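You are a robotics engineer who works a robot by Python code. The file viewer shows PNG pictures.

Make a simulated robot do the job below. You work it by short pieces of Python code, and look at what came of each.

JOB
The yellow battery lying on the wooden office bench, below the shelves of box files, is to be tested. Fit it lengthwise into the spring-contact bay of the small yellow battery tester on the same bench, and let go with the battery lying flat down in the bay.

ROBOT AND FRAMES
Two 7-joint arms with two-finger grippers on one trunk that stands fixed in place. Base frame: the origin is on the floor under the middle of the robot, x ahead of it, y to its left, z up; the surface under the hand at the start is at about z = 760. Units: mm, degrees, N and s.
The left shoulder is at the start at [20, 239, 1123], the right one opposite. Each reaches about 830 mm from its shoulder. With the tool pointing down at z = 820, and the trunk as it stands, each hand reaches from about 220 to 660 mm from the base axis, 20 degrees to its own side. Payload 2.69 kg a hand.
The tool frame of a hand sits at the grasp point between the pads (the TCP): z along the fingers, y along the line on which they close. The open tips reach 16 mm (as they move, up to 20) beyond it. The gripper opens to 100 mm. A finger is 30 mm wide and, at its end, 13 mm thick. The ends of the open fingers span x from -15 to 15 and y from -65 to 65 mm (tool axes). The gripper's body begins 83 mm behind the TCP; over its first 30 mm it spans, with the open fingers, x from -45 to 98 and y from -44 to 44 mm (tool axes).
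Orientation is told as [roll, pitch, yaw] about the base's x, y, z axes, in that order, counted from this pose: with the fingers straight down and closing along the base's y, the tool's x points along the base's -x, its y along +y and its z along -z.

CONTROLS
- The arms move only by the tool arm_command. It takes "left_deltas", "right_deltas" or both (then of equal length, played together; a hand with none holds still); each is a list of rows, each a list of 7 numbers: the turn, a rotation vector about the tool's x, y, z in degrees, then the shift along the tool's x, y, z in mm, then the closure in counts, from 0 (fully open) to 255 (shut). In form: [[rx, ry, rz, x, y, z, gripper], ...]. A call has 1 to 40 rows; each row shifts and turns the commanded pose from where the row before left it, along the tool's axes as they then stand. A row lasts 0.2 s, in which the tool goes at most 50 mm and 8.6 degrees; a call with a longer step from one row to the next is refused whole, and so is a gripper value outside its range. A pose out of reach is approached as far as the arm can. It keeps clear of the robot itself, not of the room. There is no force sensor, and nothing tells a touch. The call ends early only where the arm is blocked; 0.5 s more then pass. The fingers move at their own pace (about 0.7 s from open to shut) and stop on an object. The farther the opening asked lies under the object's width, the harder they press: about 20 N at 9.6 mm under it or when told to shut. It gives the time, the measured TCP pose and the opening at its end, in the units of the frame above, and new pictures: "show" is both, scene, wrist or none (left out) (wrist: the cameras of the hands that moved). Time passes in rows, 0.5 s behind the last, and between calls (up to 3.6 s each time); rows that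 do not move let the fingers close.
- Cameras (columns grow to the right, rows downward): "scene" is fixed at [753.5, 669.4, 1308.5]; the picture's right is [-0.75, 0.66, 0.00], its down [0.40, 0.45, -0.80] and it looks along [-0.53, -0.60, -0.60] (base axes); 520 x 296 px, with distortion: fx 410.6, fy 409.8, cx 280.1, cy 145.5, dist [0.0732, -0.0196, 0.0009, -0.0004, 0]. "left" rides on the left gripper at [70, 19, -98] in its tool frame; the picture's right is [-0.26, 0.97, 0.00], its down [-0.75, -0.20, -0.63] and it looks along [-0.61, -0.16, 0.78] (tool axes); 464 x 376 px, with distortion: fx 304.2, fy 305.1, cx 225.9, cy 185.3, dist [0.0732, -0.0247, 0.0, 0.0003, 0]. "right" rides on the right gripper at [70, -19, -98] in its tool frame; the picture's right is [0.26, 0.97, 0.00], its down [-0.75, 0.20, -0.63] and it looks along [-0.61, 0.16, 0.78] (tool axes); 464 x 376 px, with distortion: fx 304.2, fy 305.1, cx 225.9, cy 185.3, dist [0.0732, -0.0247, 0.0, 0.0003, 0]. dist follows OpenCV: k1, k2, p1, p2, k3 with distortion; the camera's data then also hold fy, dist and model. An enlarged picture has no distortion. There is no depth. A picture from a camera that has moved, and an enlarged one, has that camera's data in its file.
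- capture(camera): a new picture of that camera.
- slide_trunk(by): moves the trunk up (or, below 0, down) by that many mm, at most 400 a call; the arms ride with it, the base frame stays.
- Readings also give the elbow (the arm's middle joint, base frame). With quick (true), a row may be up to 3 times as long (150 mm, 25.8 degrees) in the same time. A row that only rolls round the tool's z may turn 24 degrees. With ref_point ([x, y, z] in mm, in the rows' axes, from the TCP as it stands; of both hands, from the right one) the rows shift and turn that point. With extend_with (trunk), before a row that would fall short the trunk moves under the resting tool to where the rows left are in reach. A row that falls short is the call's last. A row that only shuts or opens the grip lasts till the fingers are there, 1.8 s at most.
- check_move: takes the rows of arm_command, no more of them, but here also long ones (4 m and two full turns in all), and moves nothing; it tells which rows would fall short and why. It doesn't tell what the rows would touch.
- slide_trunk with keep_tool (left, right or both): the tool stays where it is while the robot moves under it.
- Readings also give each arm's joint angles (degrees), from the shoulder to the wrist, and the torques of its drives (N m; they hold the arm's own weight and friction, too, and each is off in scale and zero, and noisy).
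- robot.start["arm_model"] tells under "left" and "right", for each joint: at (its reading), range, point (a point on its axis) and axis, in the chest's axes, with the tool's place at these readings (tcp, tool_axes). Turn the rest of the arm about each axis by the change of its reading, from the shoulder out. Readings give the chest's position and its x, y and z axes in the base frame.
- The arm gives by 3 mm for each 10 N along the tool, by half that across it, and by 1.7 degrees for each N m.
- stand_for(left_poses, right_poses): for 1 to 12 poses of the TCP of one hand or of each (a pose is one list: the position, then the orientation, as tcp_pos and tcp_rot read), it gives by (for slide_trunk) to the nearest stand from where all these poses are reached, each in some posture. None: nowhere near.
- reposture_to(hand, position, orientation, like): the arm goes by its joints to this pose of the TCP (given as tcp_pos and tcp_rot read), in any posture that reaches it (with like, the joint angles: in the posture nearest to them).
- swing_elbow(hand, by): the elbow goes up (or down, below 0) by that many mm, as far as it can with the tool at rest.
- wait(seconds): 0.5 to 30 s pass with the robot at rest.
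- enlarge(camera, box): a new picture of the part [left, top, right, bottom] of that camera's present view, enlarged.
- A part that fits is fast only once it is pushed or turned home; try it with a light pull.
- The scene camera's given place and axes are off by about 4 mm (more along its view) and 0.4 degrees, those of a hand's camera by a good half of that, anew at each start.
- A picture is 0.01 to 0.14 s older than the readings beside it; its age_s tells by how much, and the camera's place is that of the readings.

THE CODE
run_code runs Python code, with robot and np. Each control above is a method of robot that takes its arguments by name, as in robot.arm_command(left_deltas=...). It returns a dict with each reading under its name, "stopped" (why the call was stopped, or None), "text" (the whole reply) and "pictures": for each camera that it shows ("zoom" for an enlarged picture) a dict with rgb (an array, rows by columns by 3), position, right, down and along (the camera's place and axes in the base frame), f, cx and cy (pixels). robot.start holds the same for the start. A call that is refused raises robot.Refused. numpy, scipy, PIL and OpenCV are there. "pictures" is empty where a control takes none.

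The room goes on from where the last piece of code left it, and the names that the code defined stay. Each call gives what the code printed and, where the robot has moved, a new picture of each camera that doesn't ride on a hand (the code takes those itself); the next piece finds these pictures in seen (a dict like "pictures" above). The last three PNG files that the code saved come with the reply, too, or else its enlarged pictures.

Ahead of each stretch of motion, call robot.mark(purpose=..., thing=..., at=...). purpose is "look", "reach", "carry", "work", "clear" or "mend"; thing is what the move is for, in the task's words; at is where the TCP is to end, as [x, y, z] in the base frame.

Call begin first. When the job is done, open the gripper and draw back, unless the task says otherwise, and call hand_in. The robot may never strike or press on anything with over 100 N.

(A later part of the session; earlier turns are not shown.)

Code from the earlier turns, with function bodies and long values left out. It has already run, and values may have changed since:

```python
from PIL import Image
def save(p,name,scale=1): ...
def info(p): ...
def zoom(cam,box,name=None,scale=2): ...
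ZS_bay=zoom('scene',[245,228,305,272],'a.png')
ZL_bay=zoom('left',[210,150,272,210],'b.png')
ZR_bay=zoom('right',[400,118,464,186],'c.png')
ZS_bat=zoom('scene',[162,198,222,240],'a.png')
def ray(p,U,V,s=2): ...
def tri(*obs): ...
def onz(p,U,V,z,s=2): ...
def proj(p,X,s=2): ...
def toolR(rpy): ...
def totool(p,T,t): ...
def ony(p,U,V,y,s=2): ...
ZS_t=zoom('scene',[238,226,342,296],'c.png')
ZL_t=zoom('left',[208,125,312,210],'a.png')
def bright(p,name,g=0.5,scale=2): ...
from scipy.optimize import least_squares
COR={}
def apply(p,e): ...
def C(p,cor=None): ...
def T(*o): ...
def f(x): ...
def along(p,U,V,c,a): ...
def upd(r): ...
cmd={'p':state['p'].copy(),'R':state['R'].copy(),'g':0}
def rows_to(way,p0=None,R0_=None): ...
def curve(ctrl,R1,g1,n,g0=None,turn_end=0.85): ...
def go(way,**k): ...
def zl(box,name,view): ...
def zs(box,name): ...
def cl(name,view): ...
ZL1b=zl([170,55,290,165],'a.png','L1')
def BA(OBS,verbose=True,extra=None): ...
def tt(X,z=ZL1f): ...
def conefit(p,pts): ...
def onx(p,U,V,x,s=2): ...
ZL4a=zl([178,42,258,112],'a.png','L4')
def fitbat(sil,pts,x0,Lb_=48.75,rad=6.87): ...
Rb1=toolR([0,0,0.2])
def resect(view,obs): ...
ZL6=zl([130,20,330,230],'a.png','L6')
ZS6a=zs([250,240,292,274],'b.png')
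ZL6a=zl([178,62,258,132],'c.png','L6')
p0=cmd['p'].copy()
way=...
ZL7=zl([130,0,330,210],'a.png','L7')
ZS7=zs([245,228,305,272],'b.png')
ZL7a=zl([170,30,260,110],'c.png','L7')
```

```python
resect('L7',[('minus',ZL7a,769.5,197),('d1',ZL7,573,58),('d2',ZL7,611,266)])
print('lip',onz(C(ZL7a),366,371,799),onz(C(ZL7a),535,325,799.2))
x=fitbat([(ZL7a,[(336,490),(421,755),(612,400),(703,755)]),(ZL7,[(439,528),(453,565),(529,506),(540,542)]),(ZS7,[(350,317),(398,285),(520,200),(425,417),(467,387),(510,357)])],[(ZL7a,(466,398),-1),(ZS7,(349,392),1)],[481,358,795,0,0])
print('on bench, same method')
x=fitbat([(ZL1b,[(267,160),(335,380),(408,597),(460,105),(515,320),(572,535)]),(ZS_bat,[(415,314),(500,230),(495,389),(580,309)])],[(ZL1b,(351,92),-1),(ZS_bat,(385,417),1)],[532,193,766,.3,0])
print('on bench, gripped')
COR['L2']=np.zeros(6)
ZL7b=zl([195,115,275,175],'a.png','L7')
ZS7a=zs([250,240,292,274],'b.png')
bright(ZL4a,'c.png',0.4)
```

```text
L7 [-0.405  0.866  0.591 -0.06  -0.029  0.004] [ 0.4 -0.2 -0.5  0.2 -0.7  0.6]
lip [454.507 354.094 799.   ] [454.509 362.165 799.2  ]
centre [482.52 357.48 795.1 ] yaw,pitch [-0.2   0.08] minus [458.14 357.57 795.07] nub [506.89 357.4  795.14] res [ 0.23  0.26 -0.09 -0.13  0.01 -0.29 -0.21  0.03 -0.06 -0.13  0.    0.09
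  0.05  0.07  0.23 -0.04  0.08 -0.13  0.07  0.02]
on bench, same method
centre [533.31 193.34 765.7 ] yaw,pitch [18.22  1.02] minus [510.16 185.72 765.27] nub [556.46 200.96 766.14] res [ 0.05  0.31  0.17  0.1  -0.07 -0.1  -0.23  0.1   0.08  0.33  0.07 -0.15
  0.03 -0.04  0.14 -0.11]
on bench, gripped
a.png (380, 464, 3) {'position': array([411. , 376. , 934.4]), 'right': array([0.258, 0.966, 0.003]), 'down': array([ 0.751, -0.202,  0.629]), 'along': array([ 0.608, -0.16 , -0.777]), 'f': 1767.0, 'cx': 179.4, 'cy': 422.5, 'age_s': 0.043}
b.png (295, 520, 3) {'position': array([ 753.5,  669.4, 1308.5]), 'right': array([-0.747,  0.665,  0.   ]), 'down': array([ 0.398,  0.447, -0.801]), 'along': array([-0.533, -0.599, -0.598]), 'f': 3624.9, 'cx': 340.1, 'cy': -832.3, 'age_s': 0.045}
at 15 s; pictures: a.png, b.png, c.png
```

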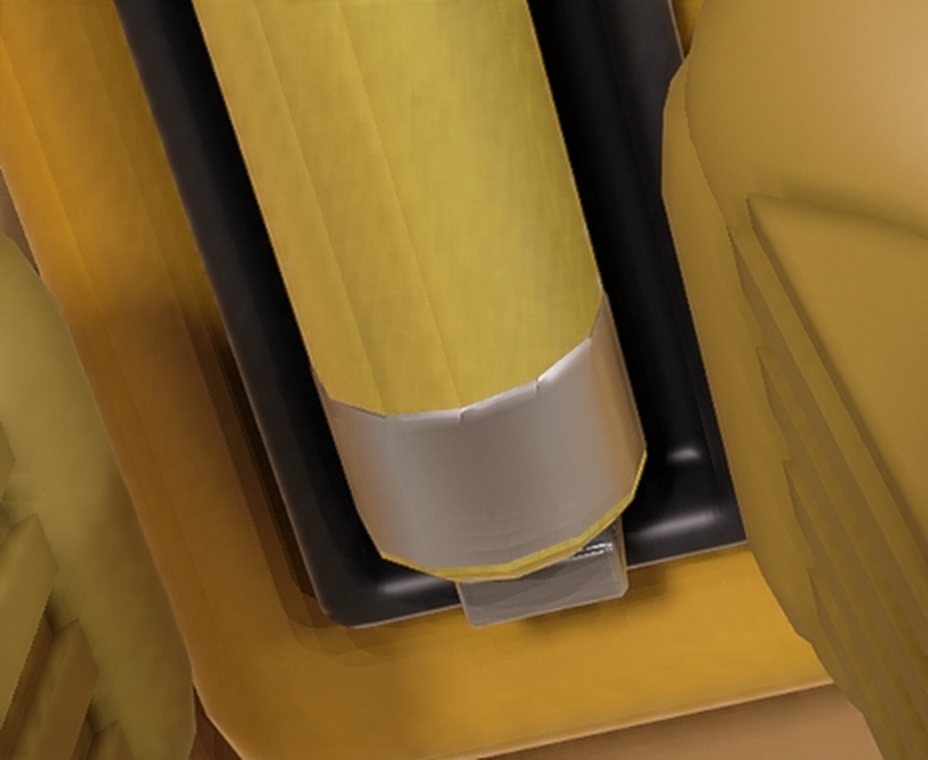

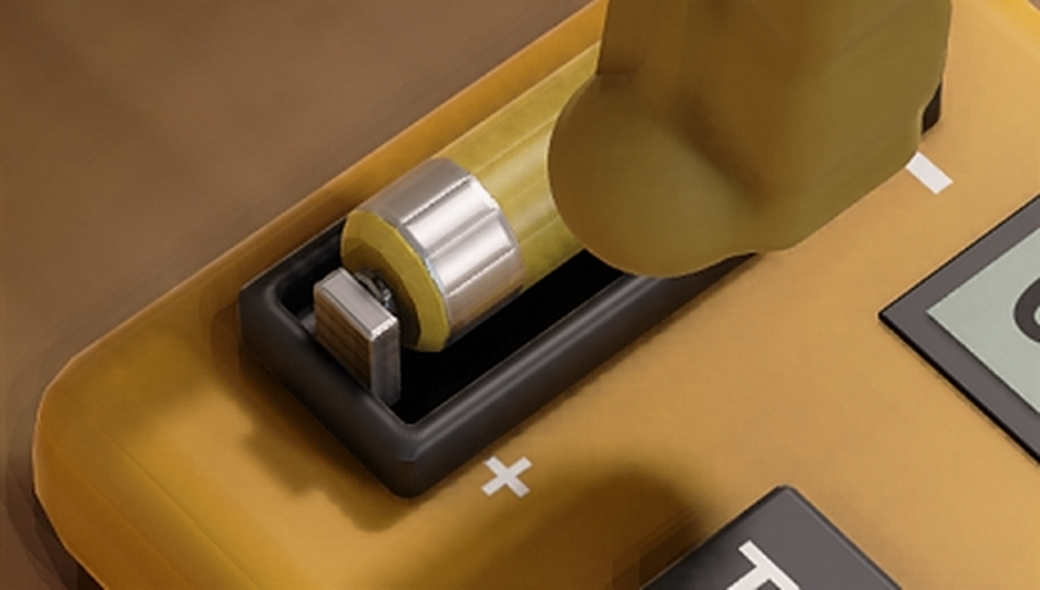

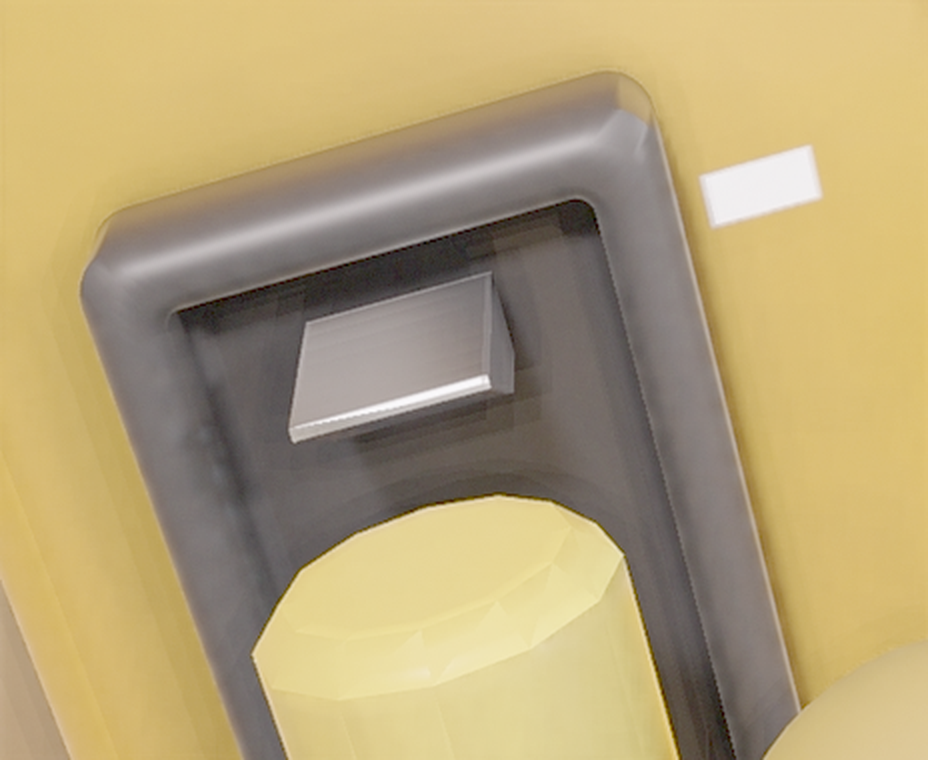

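```python
def crop(p,box,name,k=4,g=0.45):
    im=Image.fromarray((255*(p['rgb']/255.)**g).astype(np.uint8)).resize((p['rgb'].shape[1]*2,p['rgb'].shape[0]*2),Image.LANCZOS).crop(box)
    im.resize((im.width*k,im.height*k),Image.BICUBIC).save(name)
crop(ZL_bay,(390,510,620,670),'a.png');crop(ZR_bay,(440,540,670,700),'b.png');crop(ZS_bay,(590,100,820,270),'c.png')
for z in (785.3,786.3,787.3,788.3):
    pts=np.array([[507.45,354.3,z],[507.45,362,z]])
    print(z,((proj(C(ZL_bay),pts)-[390,510])*4).round(),((proj(C(ZR_bay),pts)-[440,540])*4).round(),((proj(C(ZS_bay),np.array([[459.2,354.2,z],[459.2,362.1,z],[455.6,362.1,z]]))-[590,100])*4).round())
```

```text
785.3 [[277. 210.]
 [538. 158.]] [[273. 123.]
 [516. 182.]] [[223. 443.]
 [404. 603.]
 [494. 539.]]
786.3 [[278. 233.]
 [540. 180.]] [[291. 145.]
 [534. 204.]] [[223. 421.]
 [404. 581.]
 [495. 517.]]
787.3 [[279. 255.]
 [541. 202.]] [[309. 167.]
 [553. 226.]] [[224. 398.]
 [405. 559.]
 [495. 494.]]
788.3 [[280. 277.]
 [542. 225.]] [[328. 188.]
 [572. 248.]] [[224. 376.]
 [405. 536.]
 [496. 472.]]
at 15 s; pictures: a.png, b.png, c.png
```

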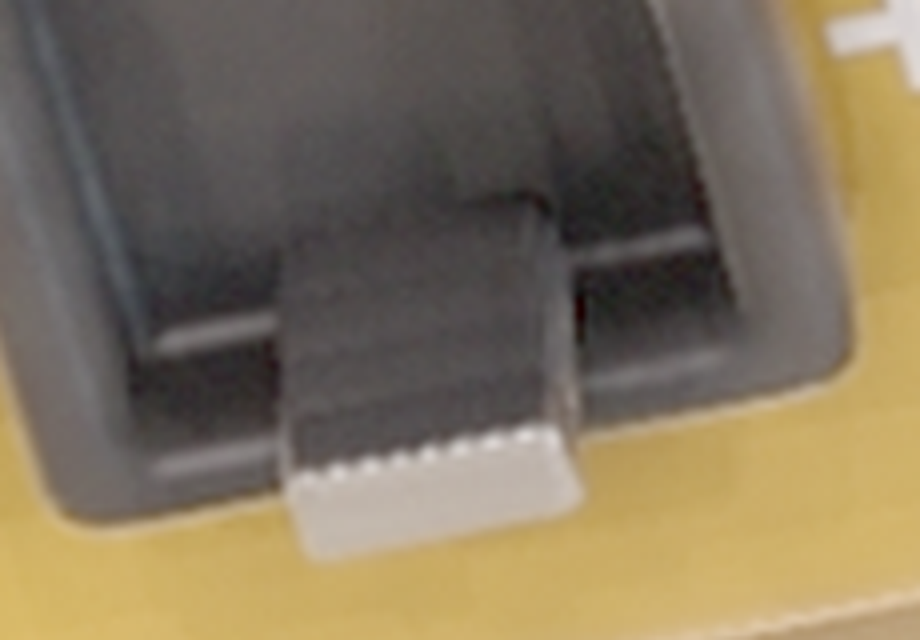

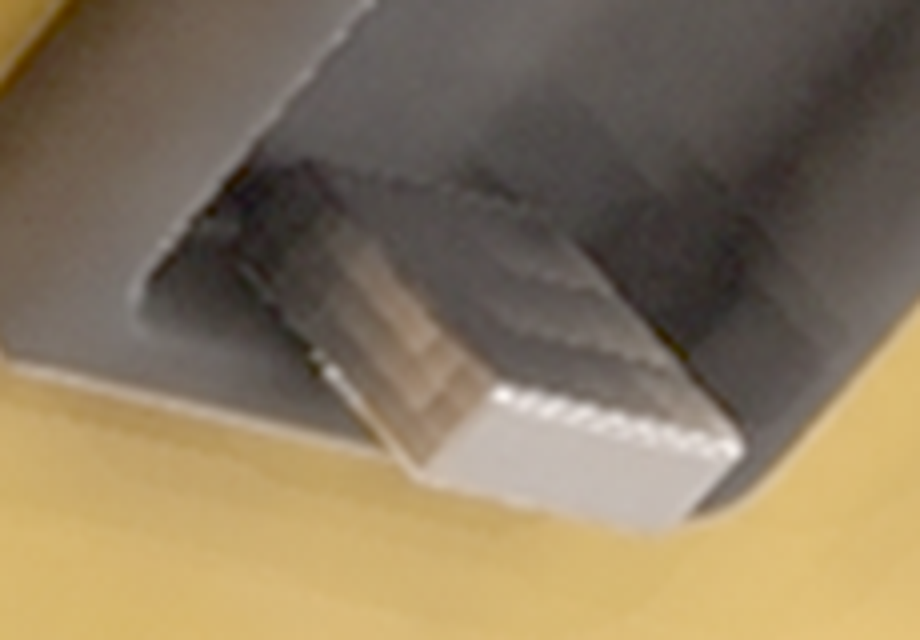

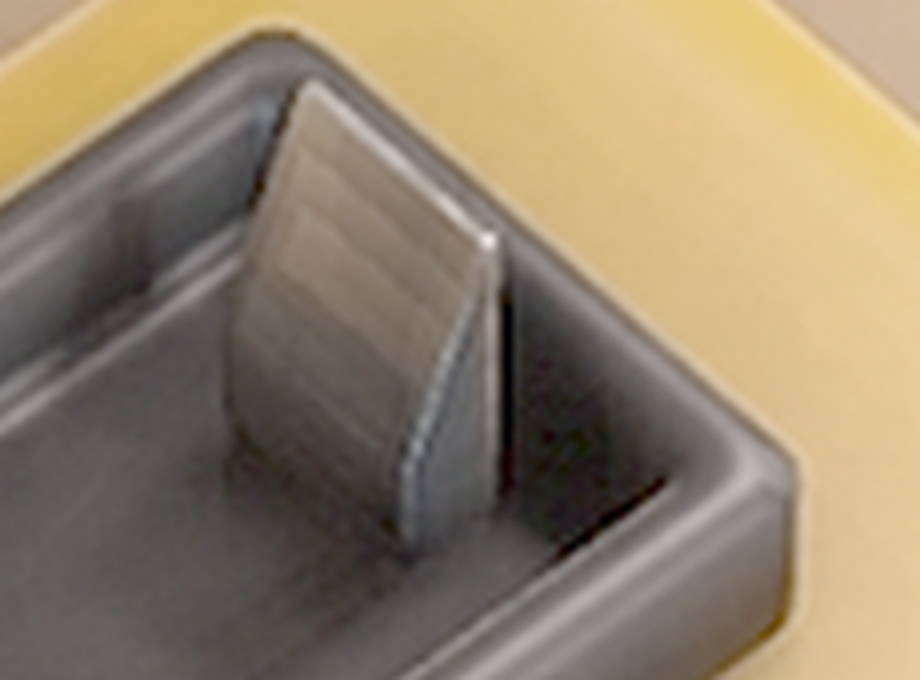

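```python
resect('L7',[('minus',ZL7a,769.5,197),('d1',ZL7,573,58),('d2',ZL7,611,266),('p1',ZL7b,472,626),('p4',ZL7b,626,594)])
print('lip',onz(C(ZL7a),366,371,799),onz(C(ZL7a),535,325,799.2))
from scipy.ndimage import map_coordinates
def edge(p,a,b,n=12,w=8):
    a=np.array(a,float);b=np.array(b,float);d=(b-a)/np.linalg.norm(b-a);nn=np.array([-d[1],d[0]]);im=p['rgb'].astype(float).sum(2);out=[]
    for t in np.linspace(0,1,n):
        c=a+(b-a)*t;s=np.arange(-w,w+.01,.25);q=(c+s[:,None]*nn+.5)/2-.5
        v=map_coordinates(im,[q[:,1],q[:,0]],order=3);g=np.abs(np.gradient(v));out.append(c+s[g.argmax()]*nn)
    return np.array(out)
E=[(ZL7a,edge(ZL7a,(338,497),(419,750))),(ZL7a,edge(ZL7a,(614,408),(701,748))),(ZL7b,edge(ZL7b,(195,5),(310,365))),(ZL7b,edge(ZL7b,(529,5),(602,285))),
   (ZS7a,edge(ZS7a,(450,150),(595,47),w=5)),(ZS7a,edge(ZS7a,(528,289),(578,252),w=5))]
def ff(x):
    c=np.array([482.5,x[0],x[1]]);a=np.array([np.cos(x[2])*np.cos(x[3]),np.sin(x[2])*np.cos(x[3]),np.sin(x[3])]);r=[]
    for p,ps in E:
        p=C(p)
        for u in ps:
            o,d=ray(p,*u);n=np.cross(a,d);n/=np.linalg.norm(n);r.append(abs((o-c)@n)-x[4])
    return r
s=least_squares(ff,[357.5,795,0,0,6.9],loss='soft_l1',f_scale=.1);print(s.x[:2],np.degrees(s.x[2:4]),s.x[4],s.fun.reshape(6,-1).mean(1),s.fun.reshape(6,-1).std(1))
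print('ends z',s.x[1]-24.4*s.x[3],s.x[1]+24.4*s.x[3])
```

```text
L7 [-0.35   0.683  1.07  -0.051 -0.027 -0.019] [ 0.3 -0.1 -0.3 -0.2 -0.5  0.9  1.1  1.2 -1.1 -1.3]
lip [454.503 354.17  799.   ] [454.502 362.214 799.2  ]
[357.458 795.315] [ 0.02  -0.568] 6.939763298516877 [-0.014 -0.015 -0.008 -0.004  0.024  0.019] [0.012 0.012 0.013 0.009 0.017 0.014]
ends z 795.5565661246832 795.0727103485082
at 15 s; pictures: none, as the robot has not moved
```

```python
robot.mark(purpose='work',thing='yellow battery, pressed flat into the bay',at=[482.2,357.2,816.5])
way=[(np.array([482.2,357.2,z]),Rb1,g) for z,g in [(834,255),(830,255),(825,255),(821,255),(818.5,255),(816.5,255)]]
r=go(way)
ZL8=zl([130,20,330,230],'a.png','L8')
ZS8a=zs([250,240,292,274],'b.png')
ZL8a=zl([178,50,258,120],'c.png','L8')
```

```text
{'stopped': None, 'time': 16.5, 'left_tcp_pos': [481.7, 356.3, 817.6], 'left_tcp_rot': [0.0, 0.2, 0.0], 'left_opening': 0.0, 'left_joint angles': [123.4, 8.7, -11.9, 93.4, 11.1, -29.3, -23.4], 'left_joint torques': [13.84, -0.44, -0.15, -4.3, 0.03, 0.17, -0.01], 'left_elbow': [303.0, 292.0, 1275.1], 'chest position': [19.3, -1.2, 1121.7]}
cmd [482.2 357.2 816.5]
a.png (380, 464, 3) {'position': array([412., 375., 916.]), 'right': array([0.258, 0.966, 0.001]), 'down': array([ 0.751, -0.201,  0.629]), 'along': array([ 0.608, -0.161, -0.777]), 'f': 560.8, 'cx': 224.6, 'cy': 298.2, 'age_s': 0.045}
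b.png (295, 520, 3) {'position': array([ 753.5,  669.4, 1308.5]), 'right': array([-0.747,  0.665,  0.   ]), 'down': array([ 0.398,  0.447, -0.801]), 'along': array([-0.533, -0.599, -0.598]), 'f': 3624.9, 'cx': 340.1, 'cy': -832.3, 'age_s': 0.047}
c.png (380, 464, 3) {'position': array([412., 375., 916.]), 'right': array([0.258, 0.966, 0.001]), 'down': array([ 0.751, -0.201,  0.629]), 'along': array([ 0.608, -0.161, -0.777]), 'f': 1692.5, 'cx': 275.6, 'cy': 740.6, 'age_s': 0.045}
at 16 s; pictures: scene, a.png, b.png, c.png
```

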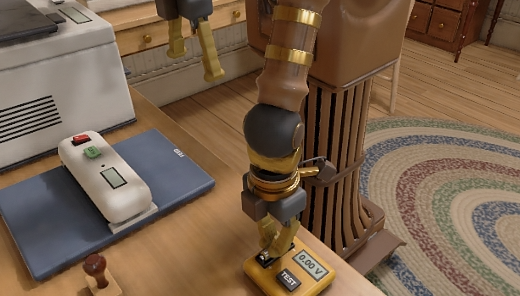

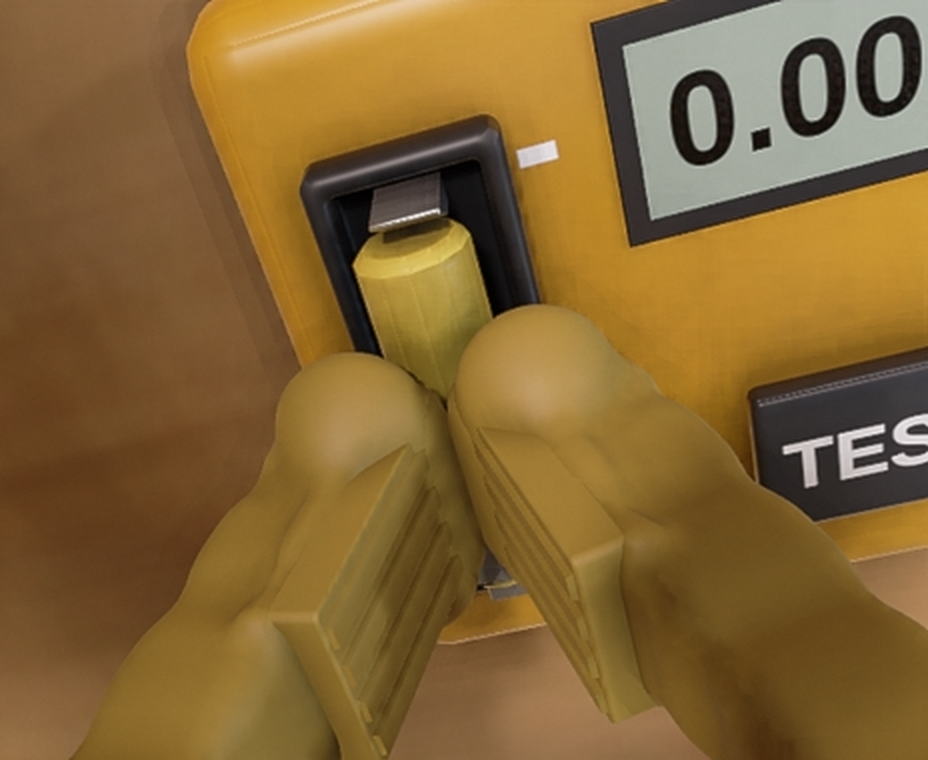

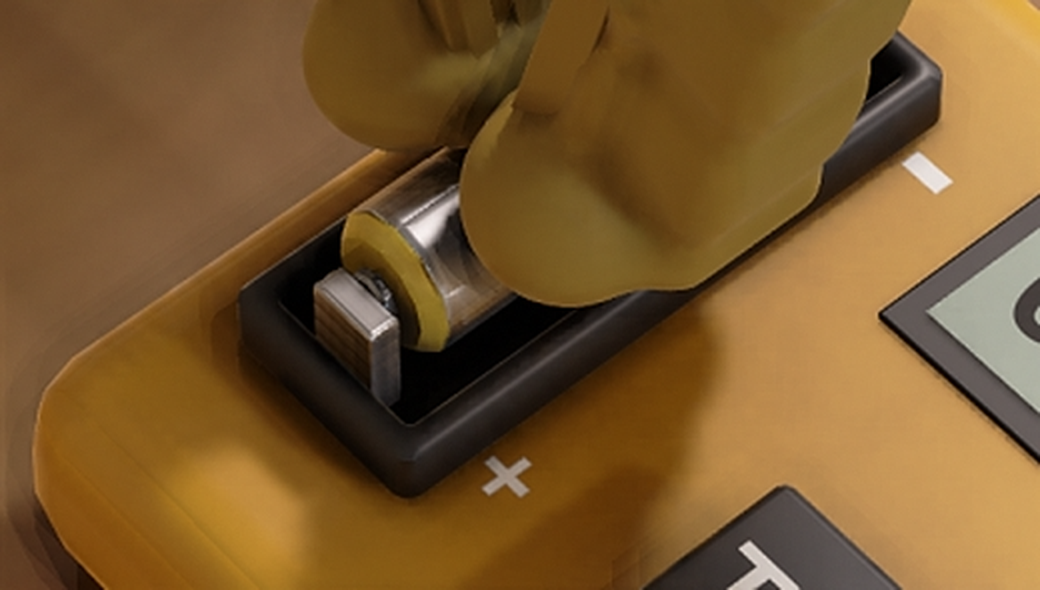

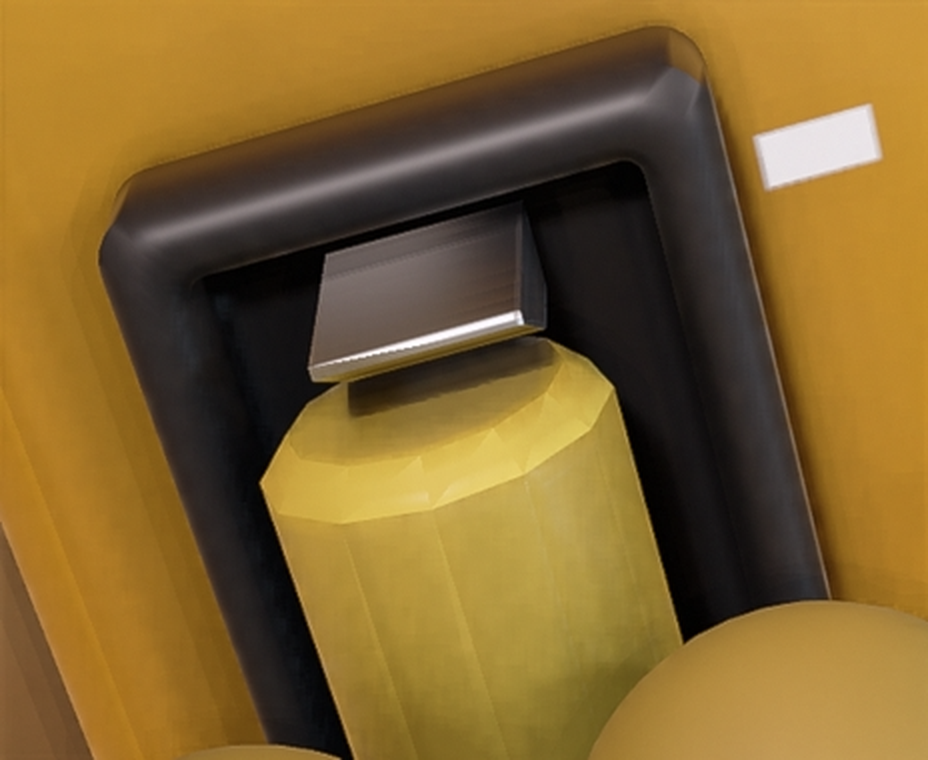

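```python
robot.mark(purpose='work',thing='yellow battery, pressed flat into the bay',at=[482.2,357.2,812.5])
way=[(np.array([482.2,357.2,z]),Rb1,255) for z in (814.5,812.5)]
r=go(way)
ZL9=zl([130,20,330,230],'a.png','L9')
ZS9a=zs([250,240,292,274],'b.png')
ZL9a=zl([178,50,258,120],'c.png','L9')
```

```text
{'stopped': None, 'time': 17.1, 'left_tcp_pos': [481.7, 356.4, 817.3], 'left_tcp_rot': [0.0, 0.0, 0.0], 'left_opening': 0.0, 'left_joint angles': [123.2, 8.8, -11.9, 93.3, 11.1, -29.2, -23.4], 'left_joint torques': [10.09, -0.02, 0.33, -3.81, 0.08, 0.34, 0.04], 'left_elbow': [304.2, 294.7, 1272.3], 'chest position': [18.6, -0.1, 1122.7]}
cmd [482.2 357.2 812.5]
a.png (380, 464, 3) {'position': array([411.8, 375. , 915.6]), 'right': array([0.258, 0.966, 0.002]), 'down': array([ 0.75 , -0.201,  0.63 ]), 'along': array([ 0.61 , -0.161, -0.776]), 'f': 560.8, 'cx': 224.6, 'cy': 298.2, 'age_s': 0.046}
b.png (295, 520, 3) {'position': array([ 753.5,  669.4, 1308.5]), 'right': array([-0.747,  0.665,  0.   ]), 'down': array([ 0.398,  0.447, -0.801]), 'along': array([-0.533, -0.599, -0.598]), 'f': 3624.9, 'cx': 340.1, 'cy': -832.3, 'age_s': 0.048}
c.png (380, 464, 3) {'position': array([411.8, 375. , 915.6]), 'right': array([0.258, 0.966, 0.002]), 'down': array([ 0.75 , -0.201,  0.63 ]), 'along': array([ 0.61 , -0.161, -0.776]), 'f': 1692.5, 'cx': 275.6, 'cy': 740.6, 'age_s': 0.046}
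at 17 s; pictures: scene, a.png, b.png, c.png
```

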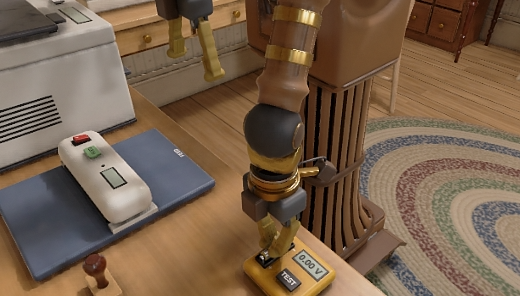

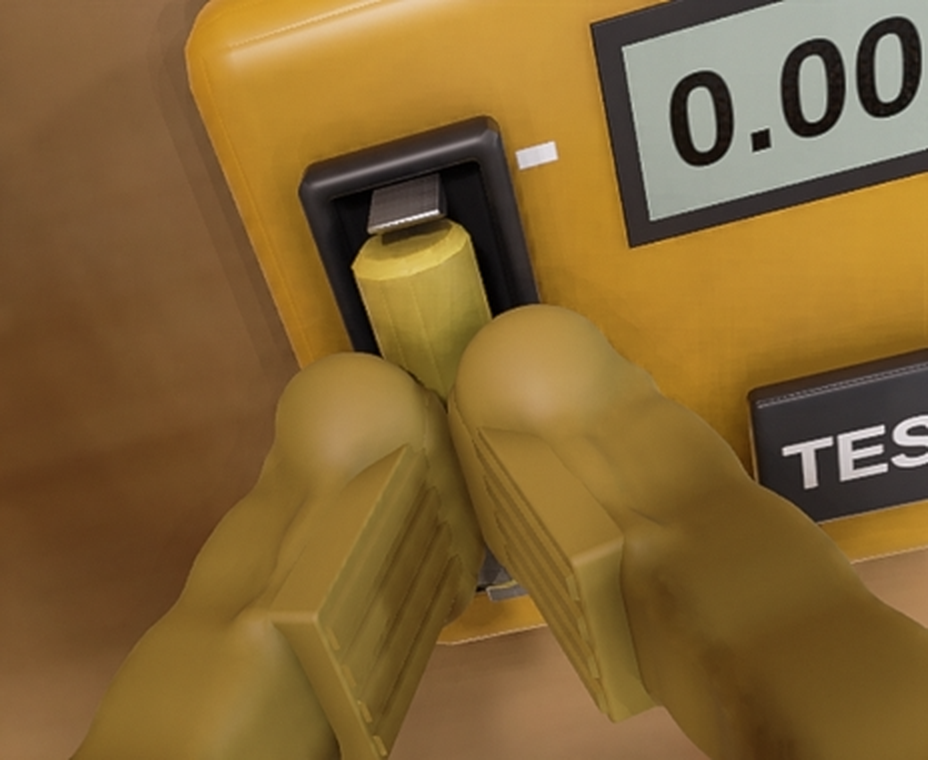

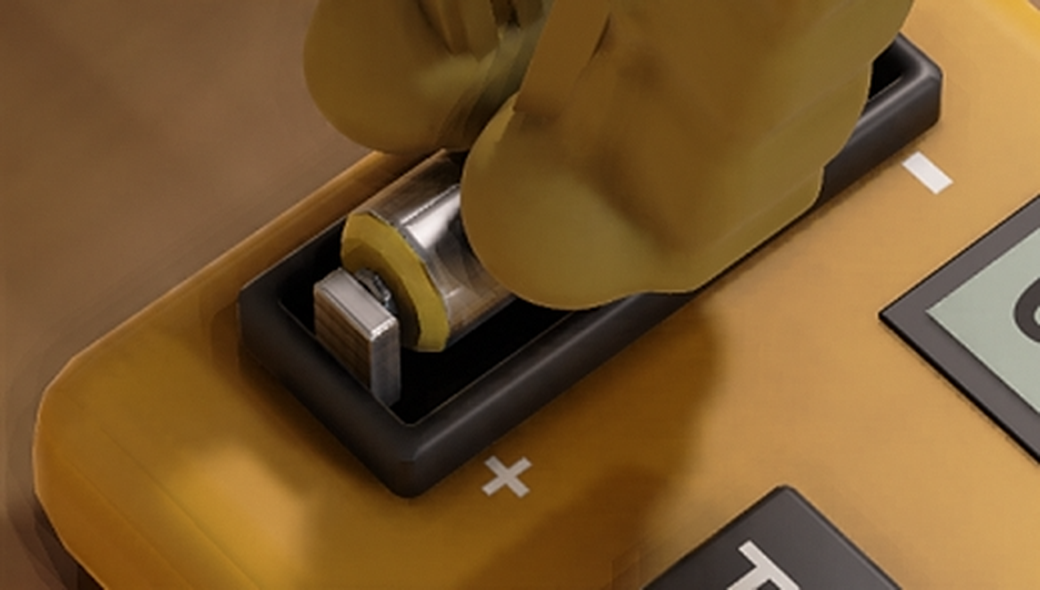

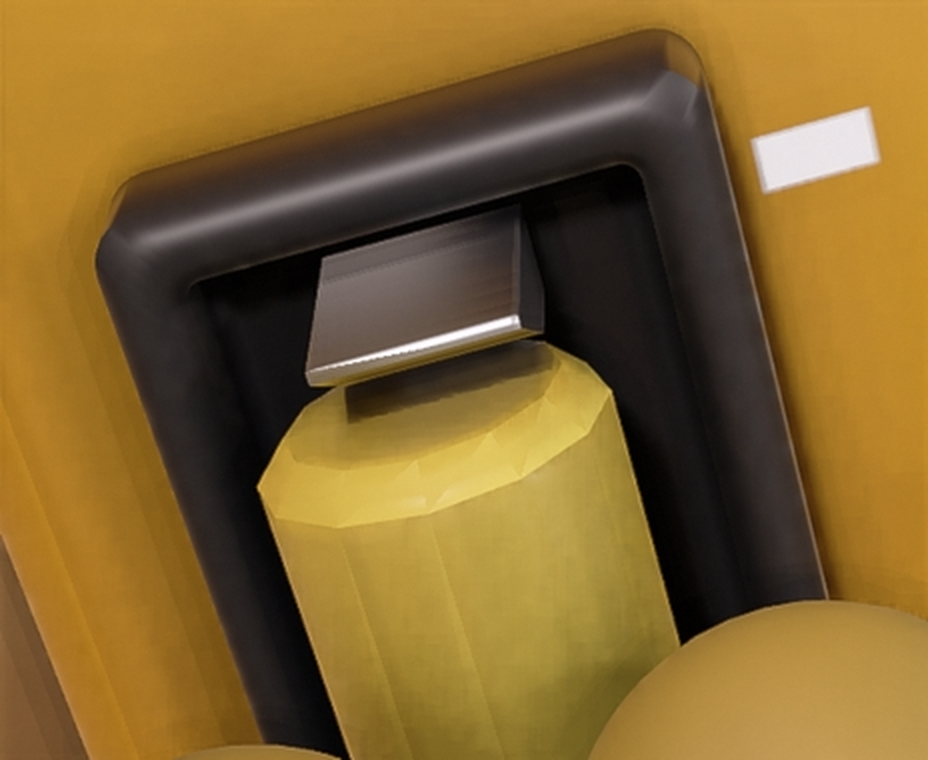

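```python
robot.mark(purpose='clear',thing='yellow battery',at=[440,365,920])
way=[(np.array([482.2,357.2,819]),Rb1,255),(np.array([482.2,357.2,831]),Rb1,255),(np.array([481,357.5,850]),Rb1,200),(np.array([474,359,872]),Rb1,120),(np.array([462,361,894]),Rb1,40),(np.array([449,363.5,911]),Rb1,0),(np.array([440,365,920]),Rb1,0)]
r=go(way)
LA=cl('a.png','LA')
ZSA=zs([238,226,342,296],'b.png')
ZSB=zs([245,228,305,272],'c.png')
```

```text
{'stopped': None, 'time': 18.9, 'left_tcp_pos': [441.0, 363.6, 919.3], 'left_tcp_rot': [-0.1, 0.1, 0.0], 'left_opening': 100.0, 'left_joint angles': [141.8, 6.4, -17.1, 106.0, 10.3, -35.3, -25.7], 'left_joint torques': [12.99, -2.66, -0.06, -5.53, 0.12, 0.1, 0.05], 'left_elbow': [241.0, 281.6, 1354.9], 'chest position': [20.3, 0.3, 1120.6]}
cmd [440. 365. 920.]
b.png (295, 520, 3) {'position': array([ 753.5,  669.4, 1308.5]), 'right': array([-0.747,  0.665,  0.   ]), 'down': array([ 0.398,  0.447, -0.801]), 'along': array([-0.533, -0.599, -0.598]), 'f': 1757.0, 'cx': 217.6, 'cy': -343.5, 'age_s': 0.101}
c.png (295, 520, 3) {'position': array([ 753.5,  669.4, 1308.5]), 'right': array([-0.747,  0.665,  0.   ]), 'down': array([ 0.398,  0.447, -0.801]), 'along': array([-0.533, -0.599, -0.598]), 'f': 2792.8, 'cx': 294.4, 'cy': -560.3, 'age_s': 0.101}
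at 19 s; pictures: scene, a.png, b.png, c.png
```

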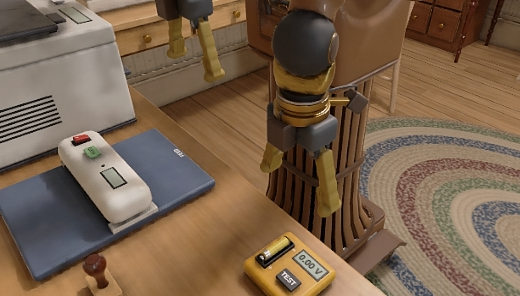

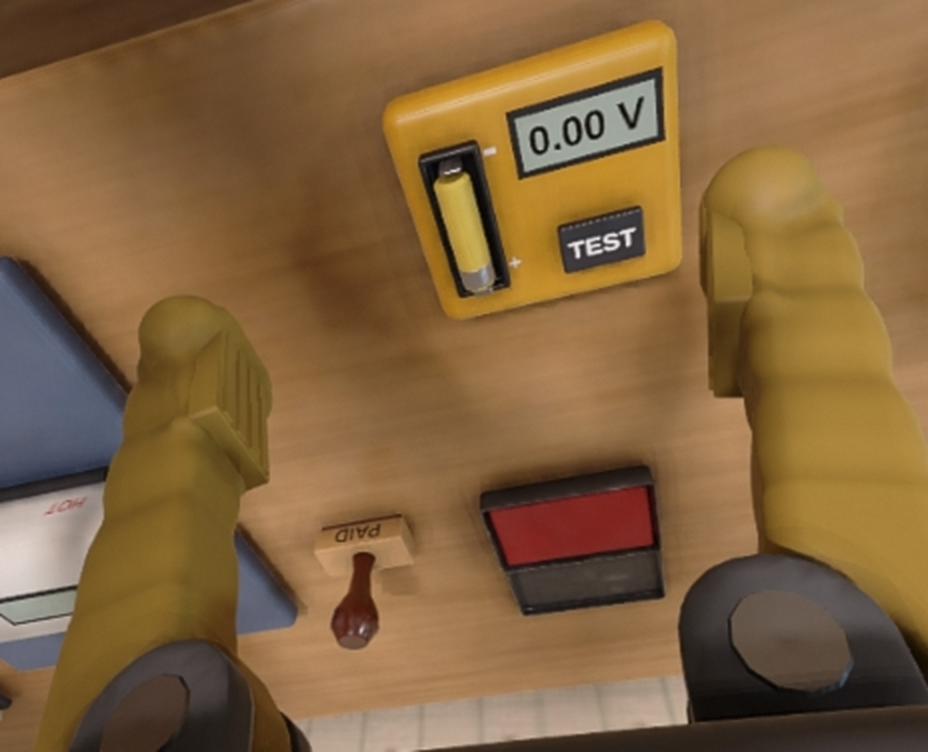

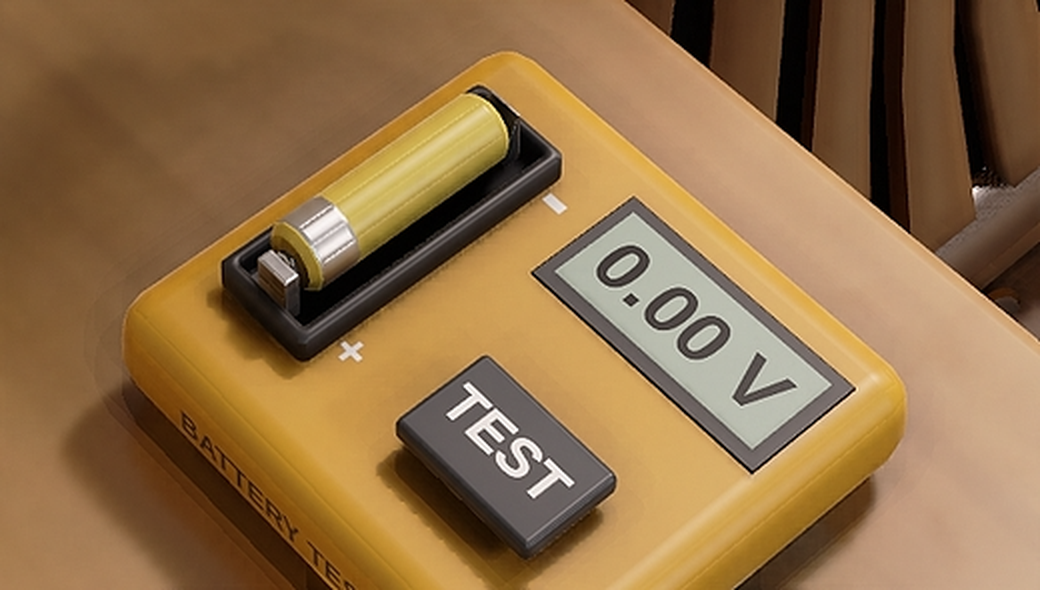

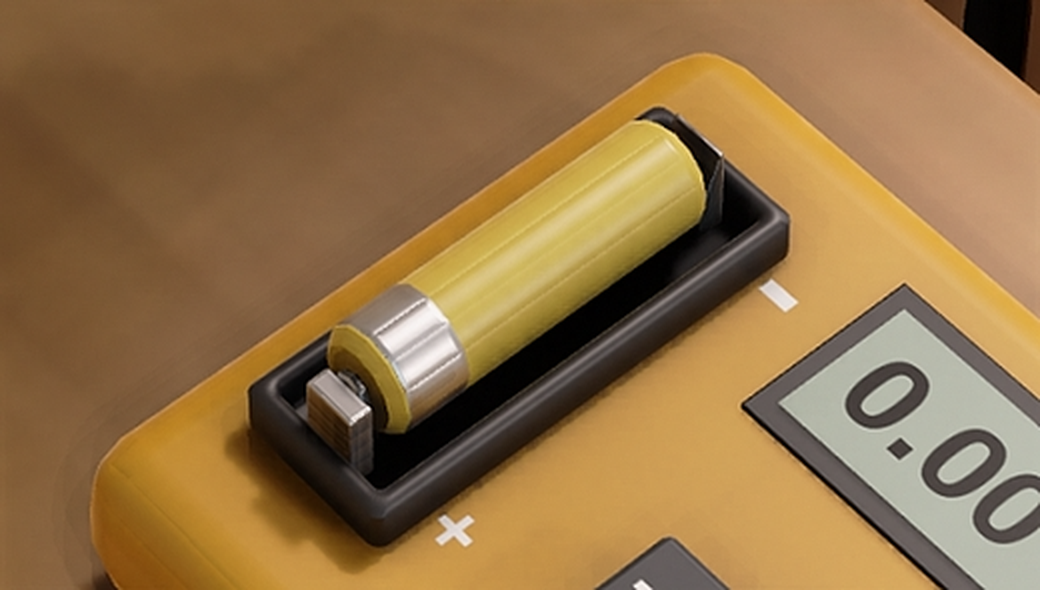

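```python
E=E[:4]+[(ZSB,edge(ZSB,(410,277),(620,129),w=5)),(ZSB,edge(ZSB,(472,384),(690,230),w=5))]
s=least_squares(ff,[357.5,795,0,0,6.9],loss='soft_l1',f_scale=.1);print(s.x[:2],np.degrees(s.x[2:4]),s.x[4],s.fun.reshape(6,-1).std(1))
print('ends z',s.x[1]-24.4*s.x[3],s.x[1]+24.4*s.x[3])
```

```text
[357.451 795.273] [ 0.039 -0.345] 6.951510396640479 [0.011 0.012 0.013 0.009 0.013 0.013]
ends z 795.4205059865347 795.1263365550516
at 19 s; pictures: none, as the robot has not moved
```

Request:
hand_in()

```text
Handed in.
```

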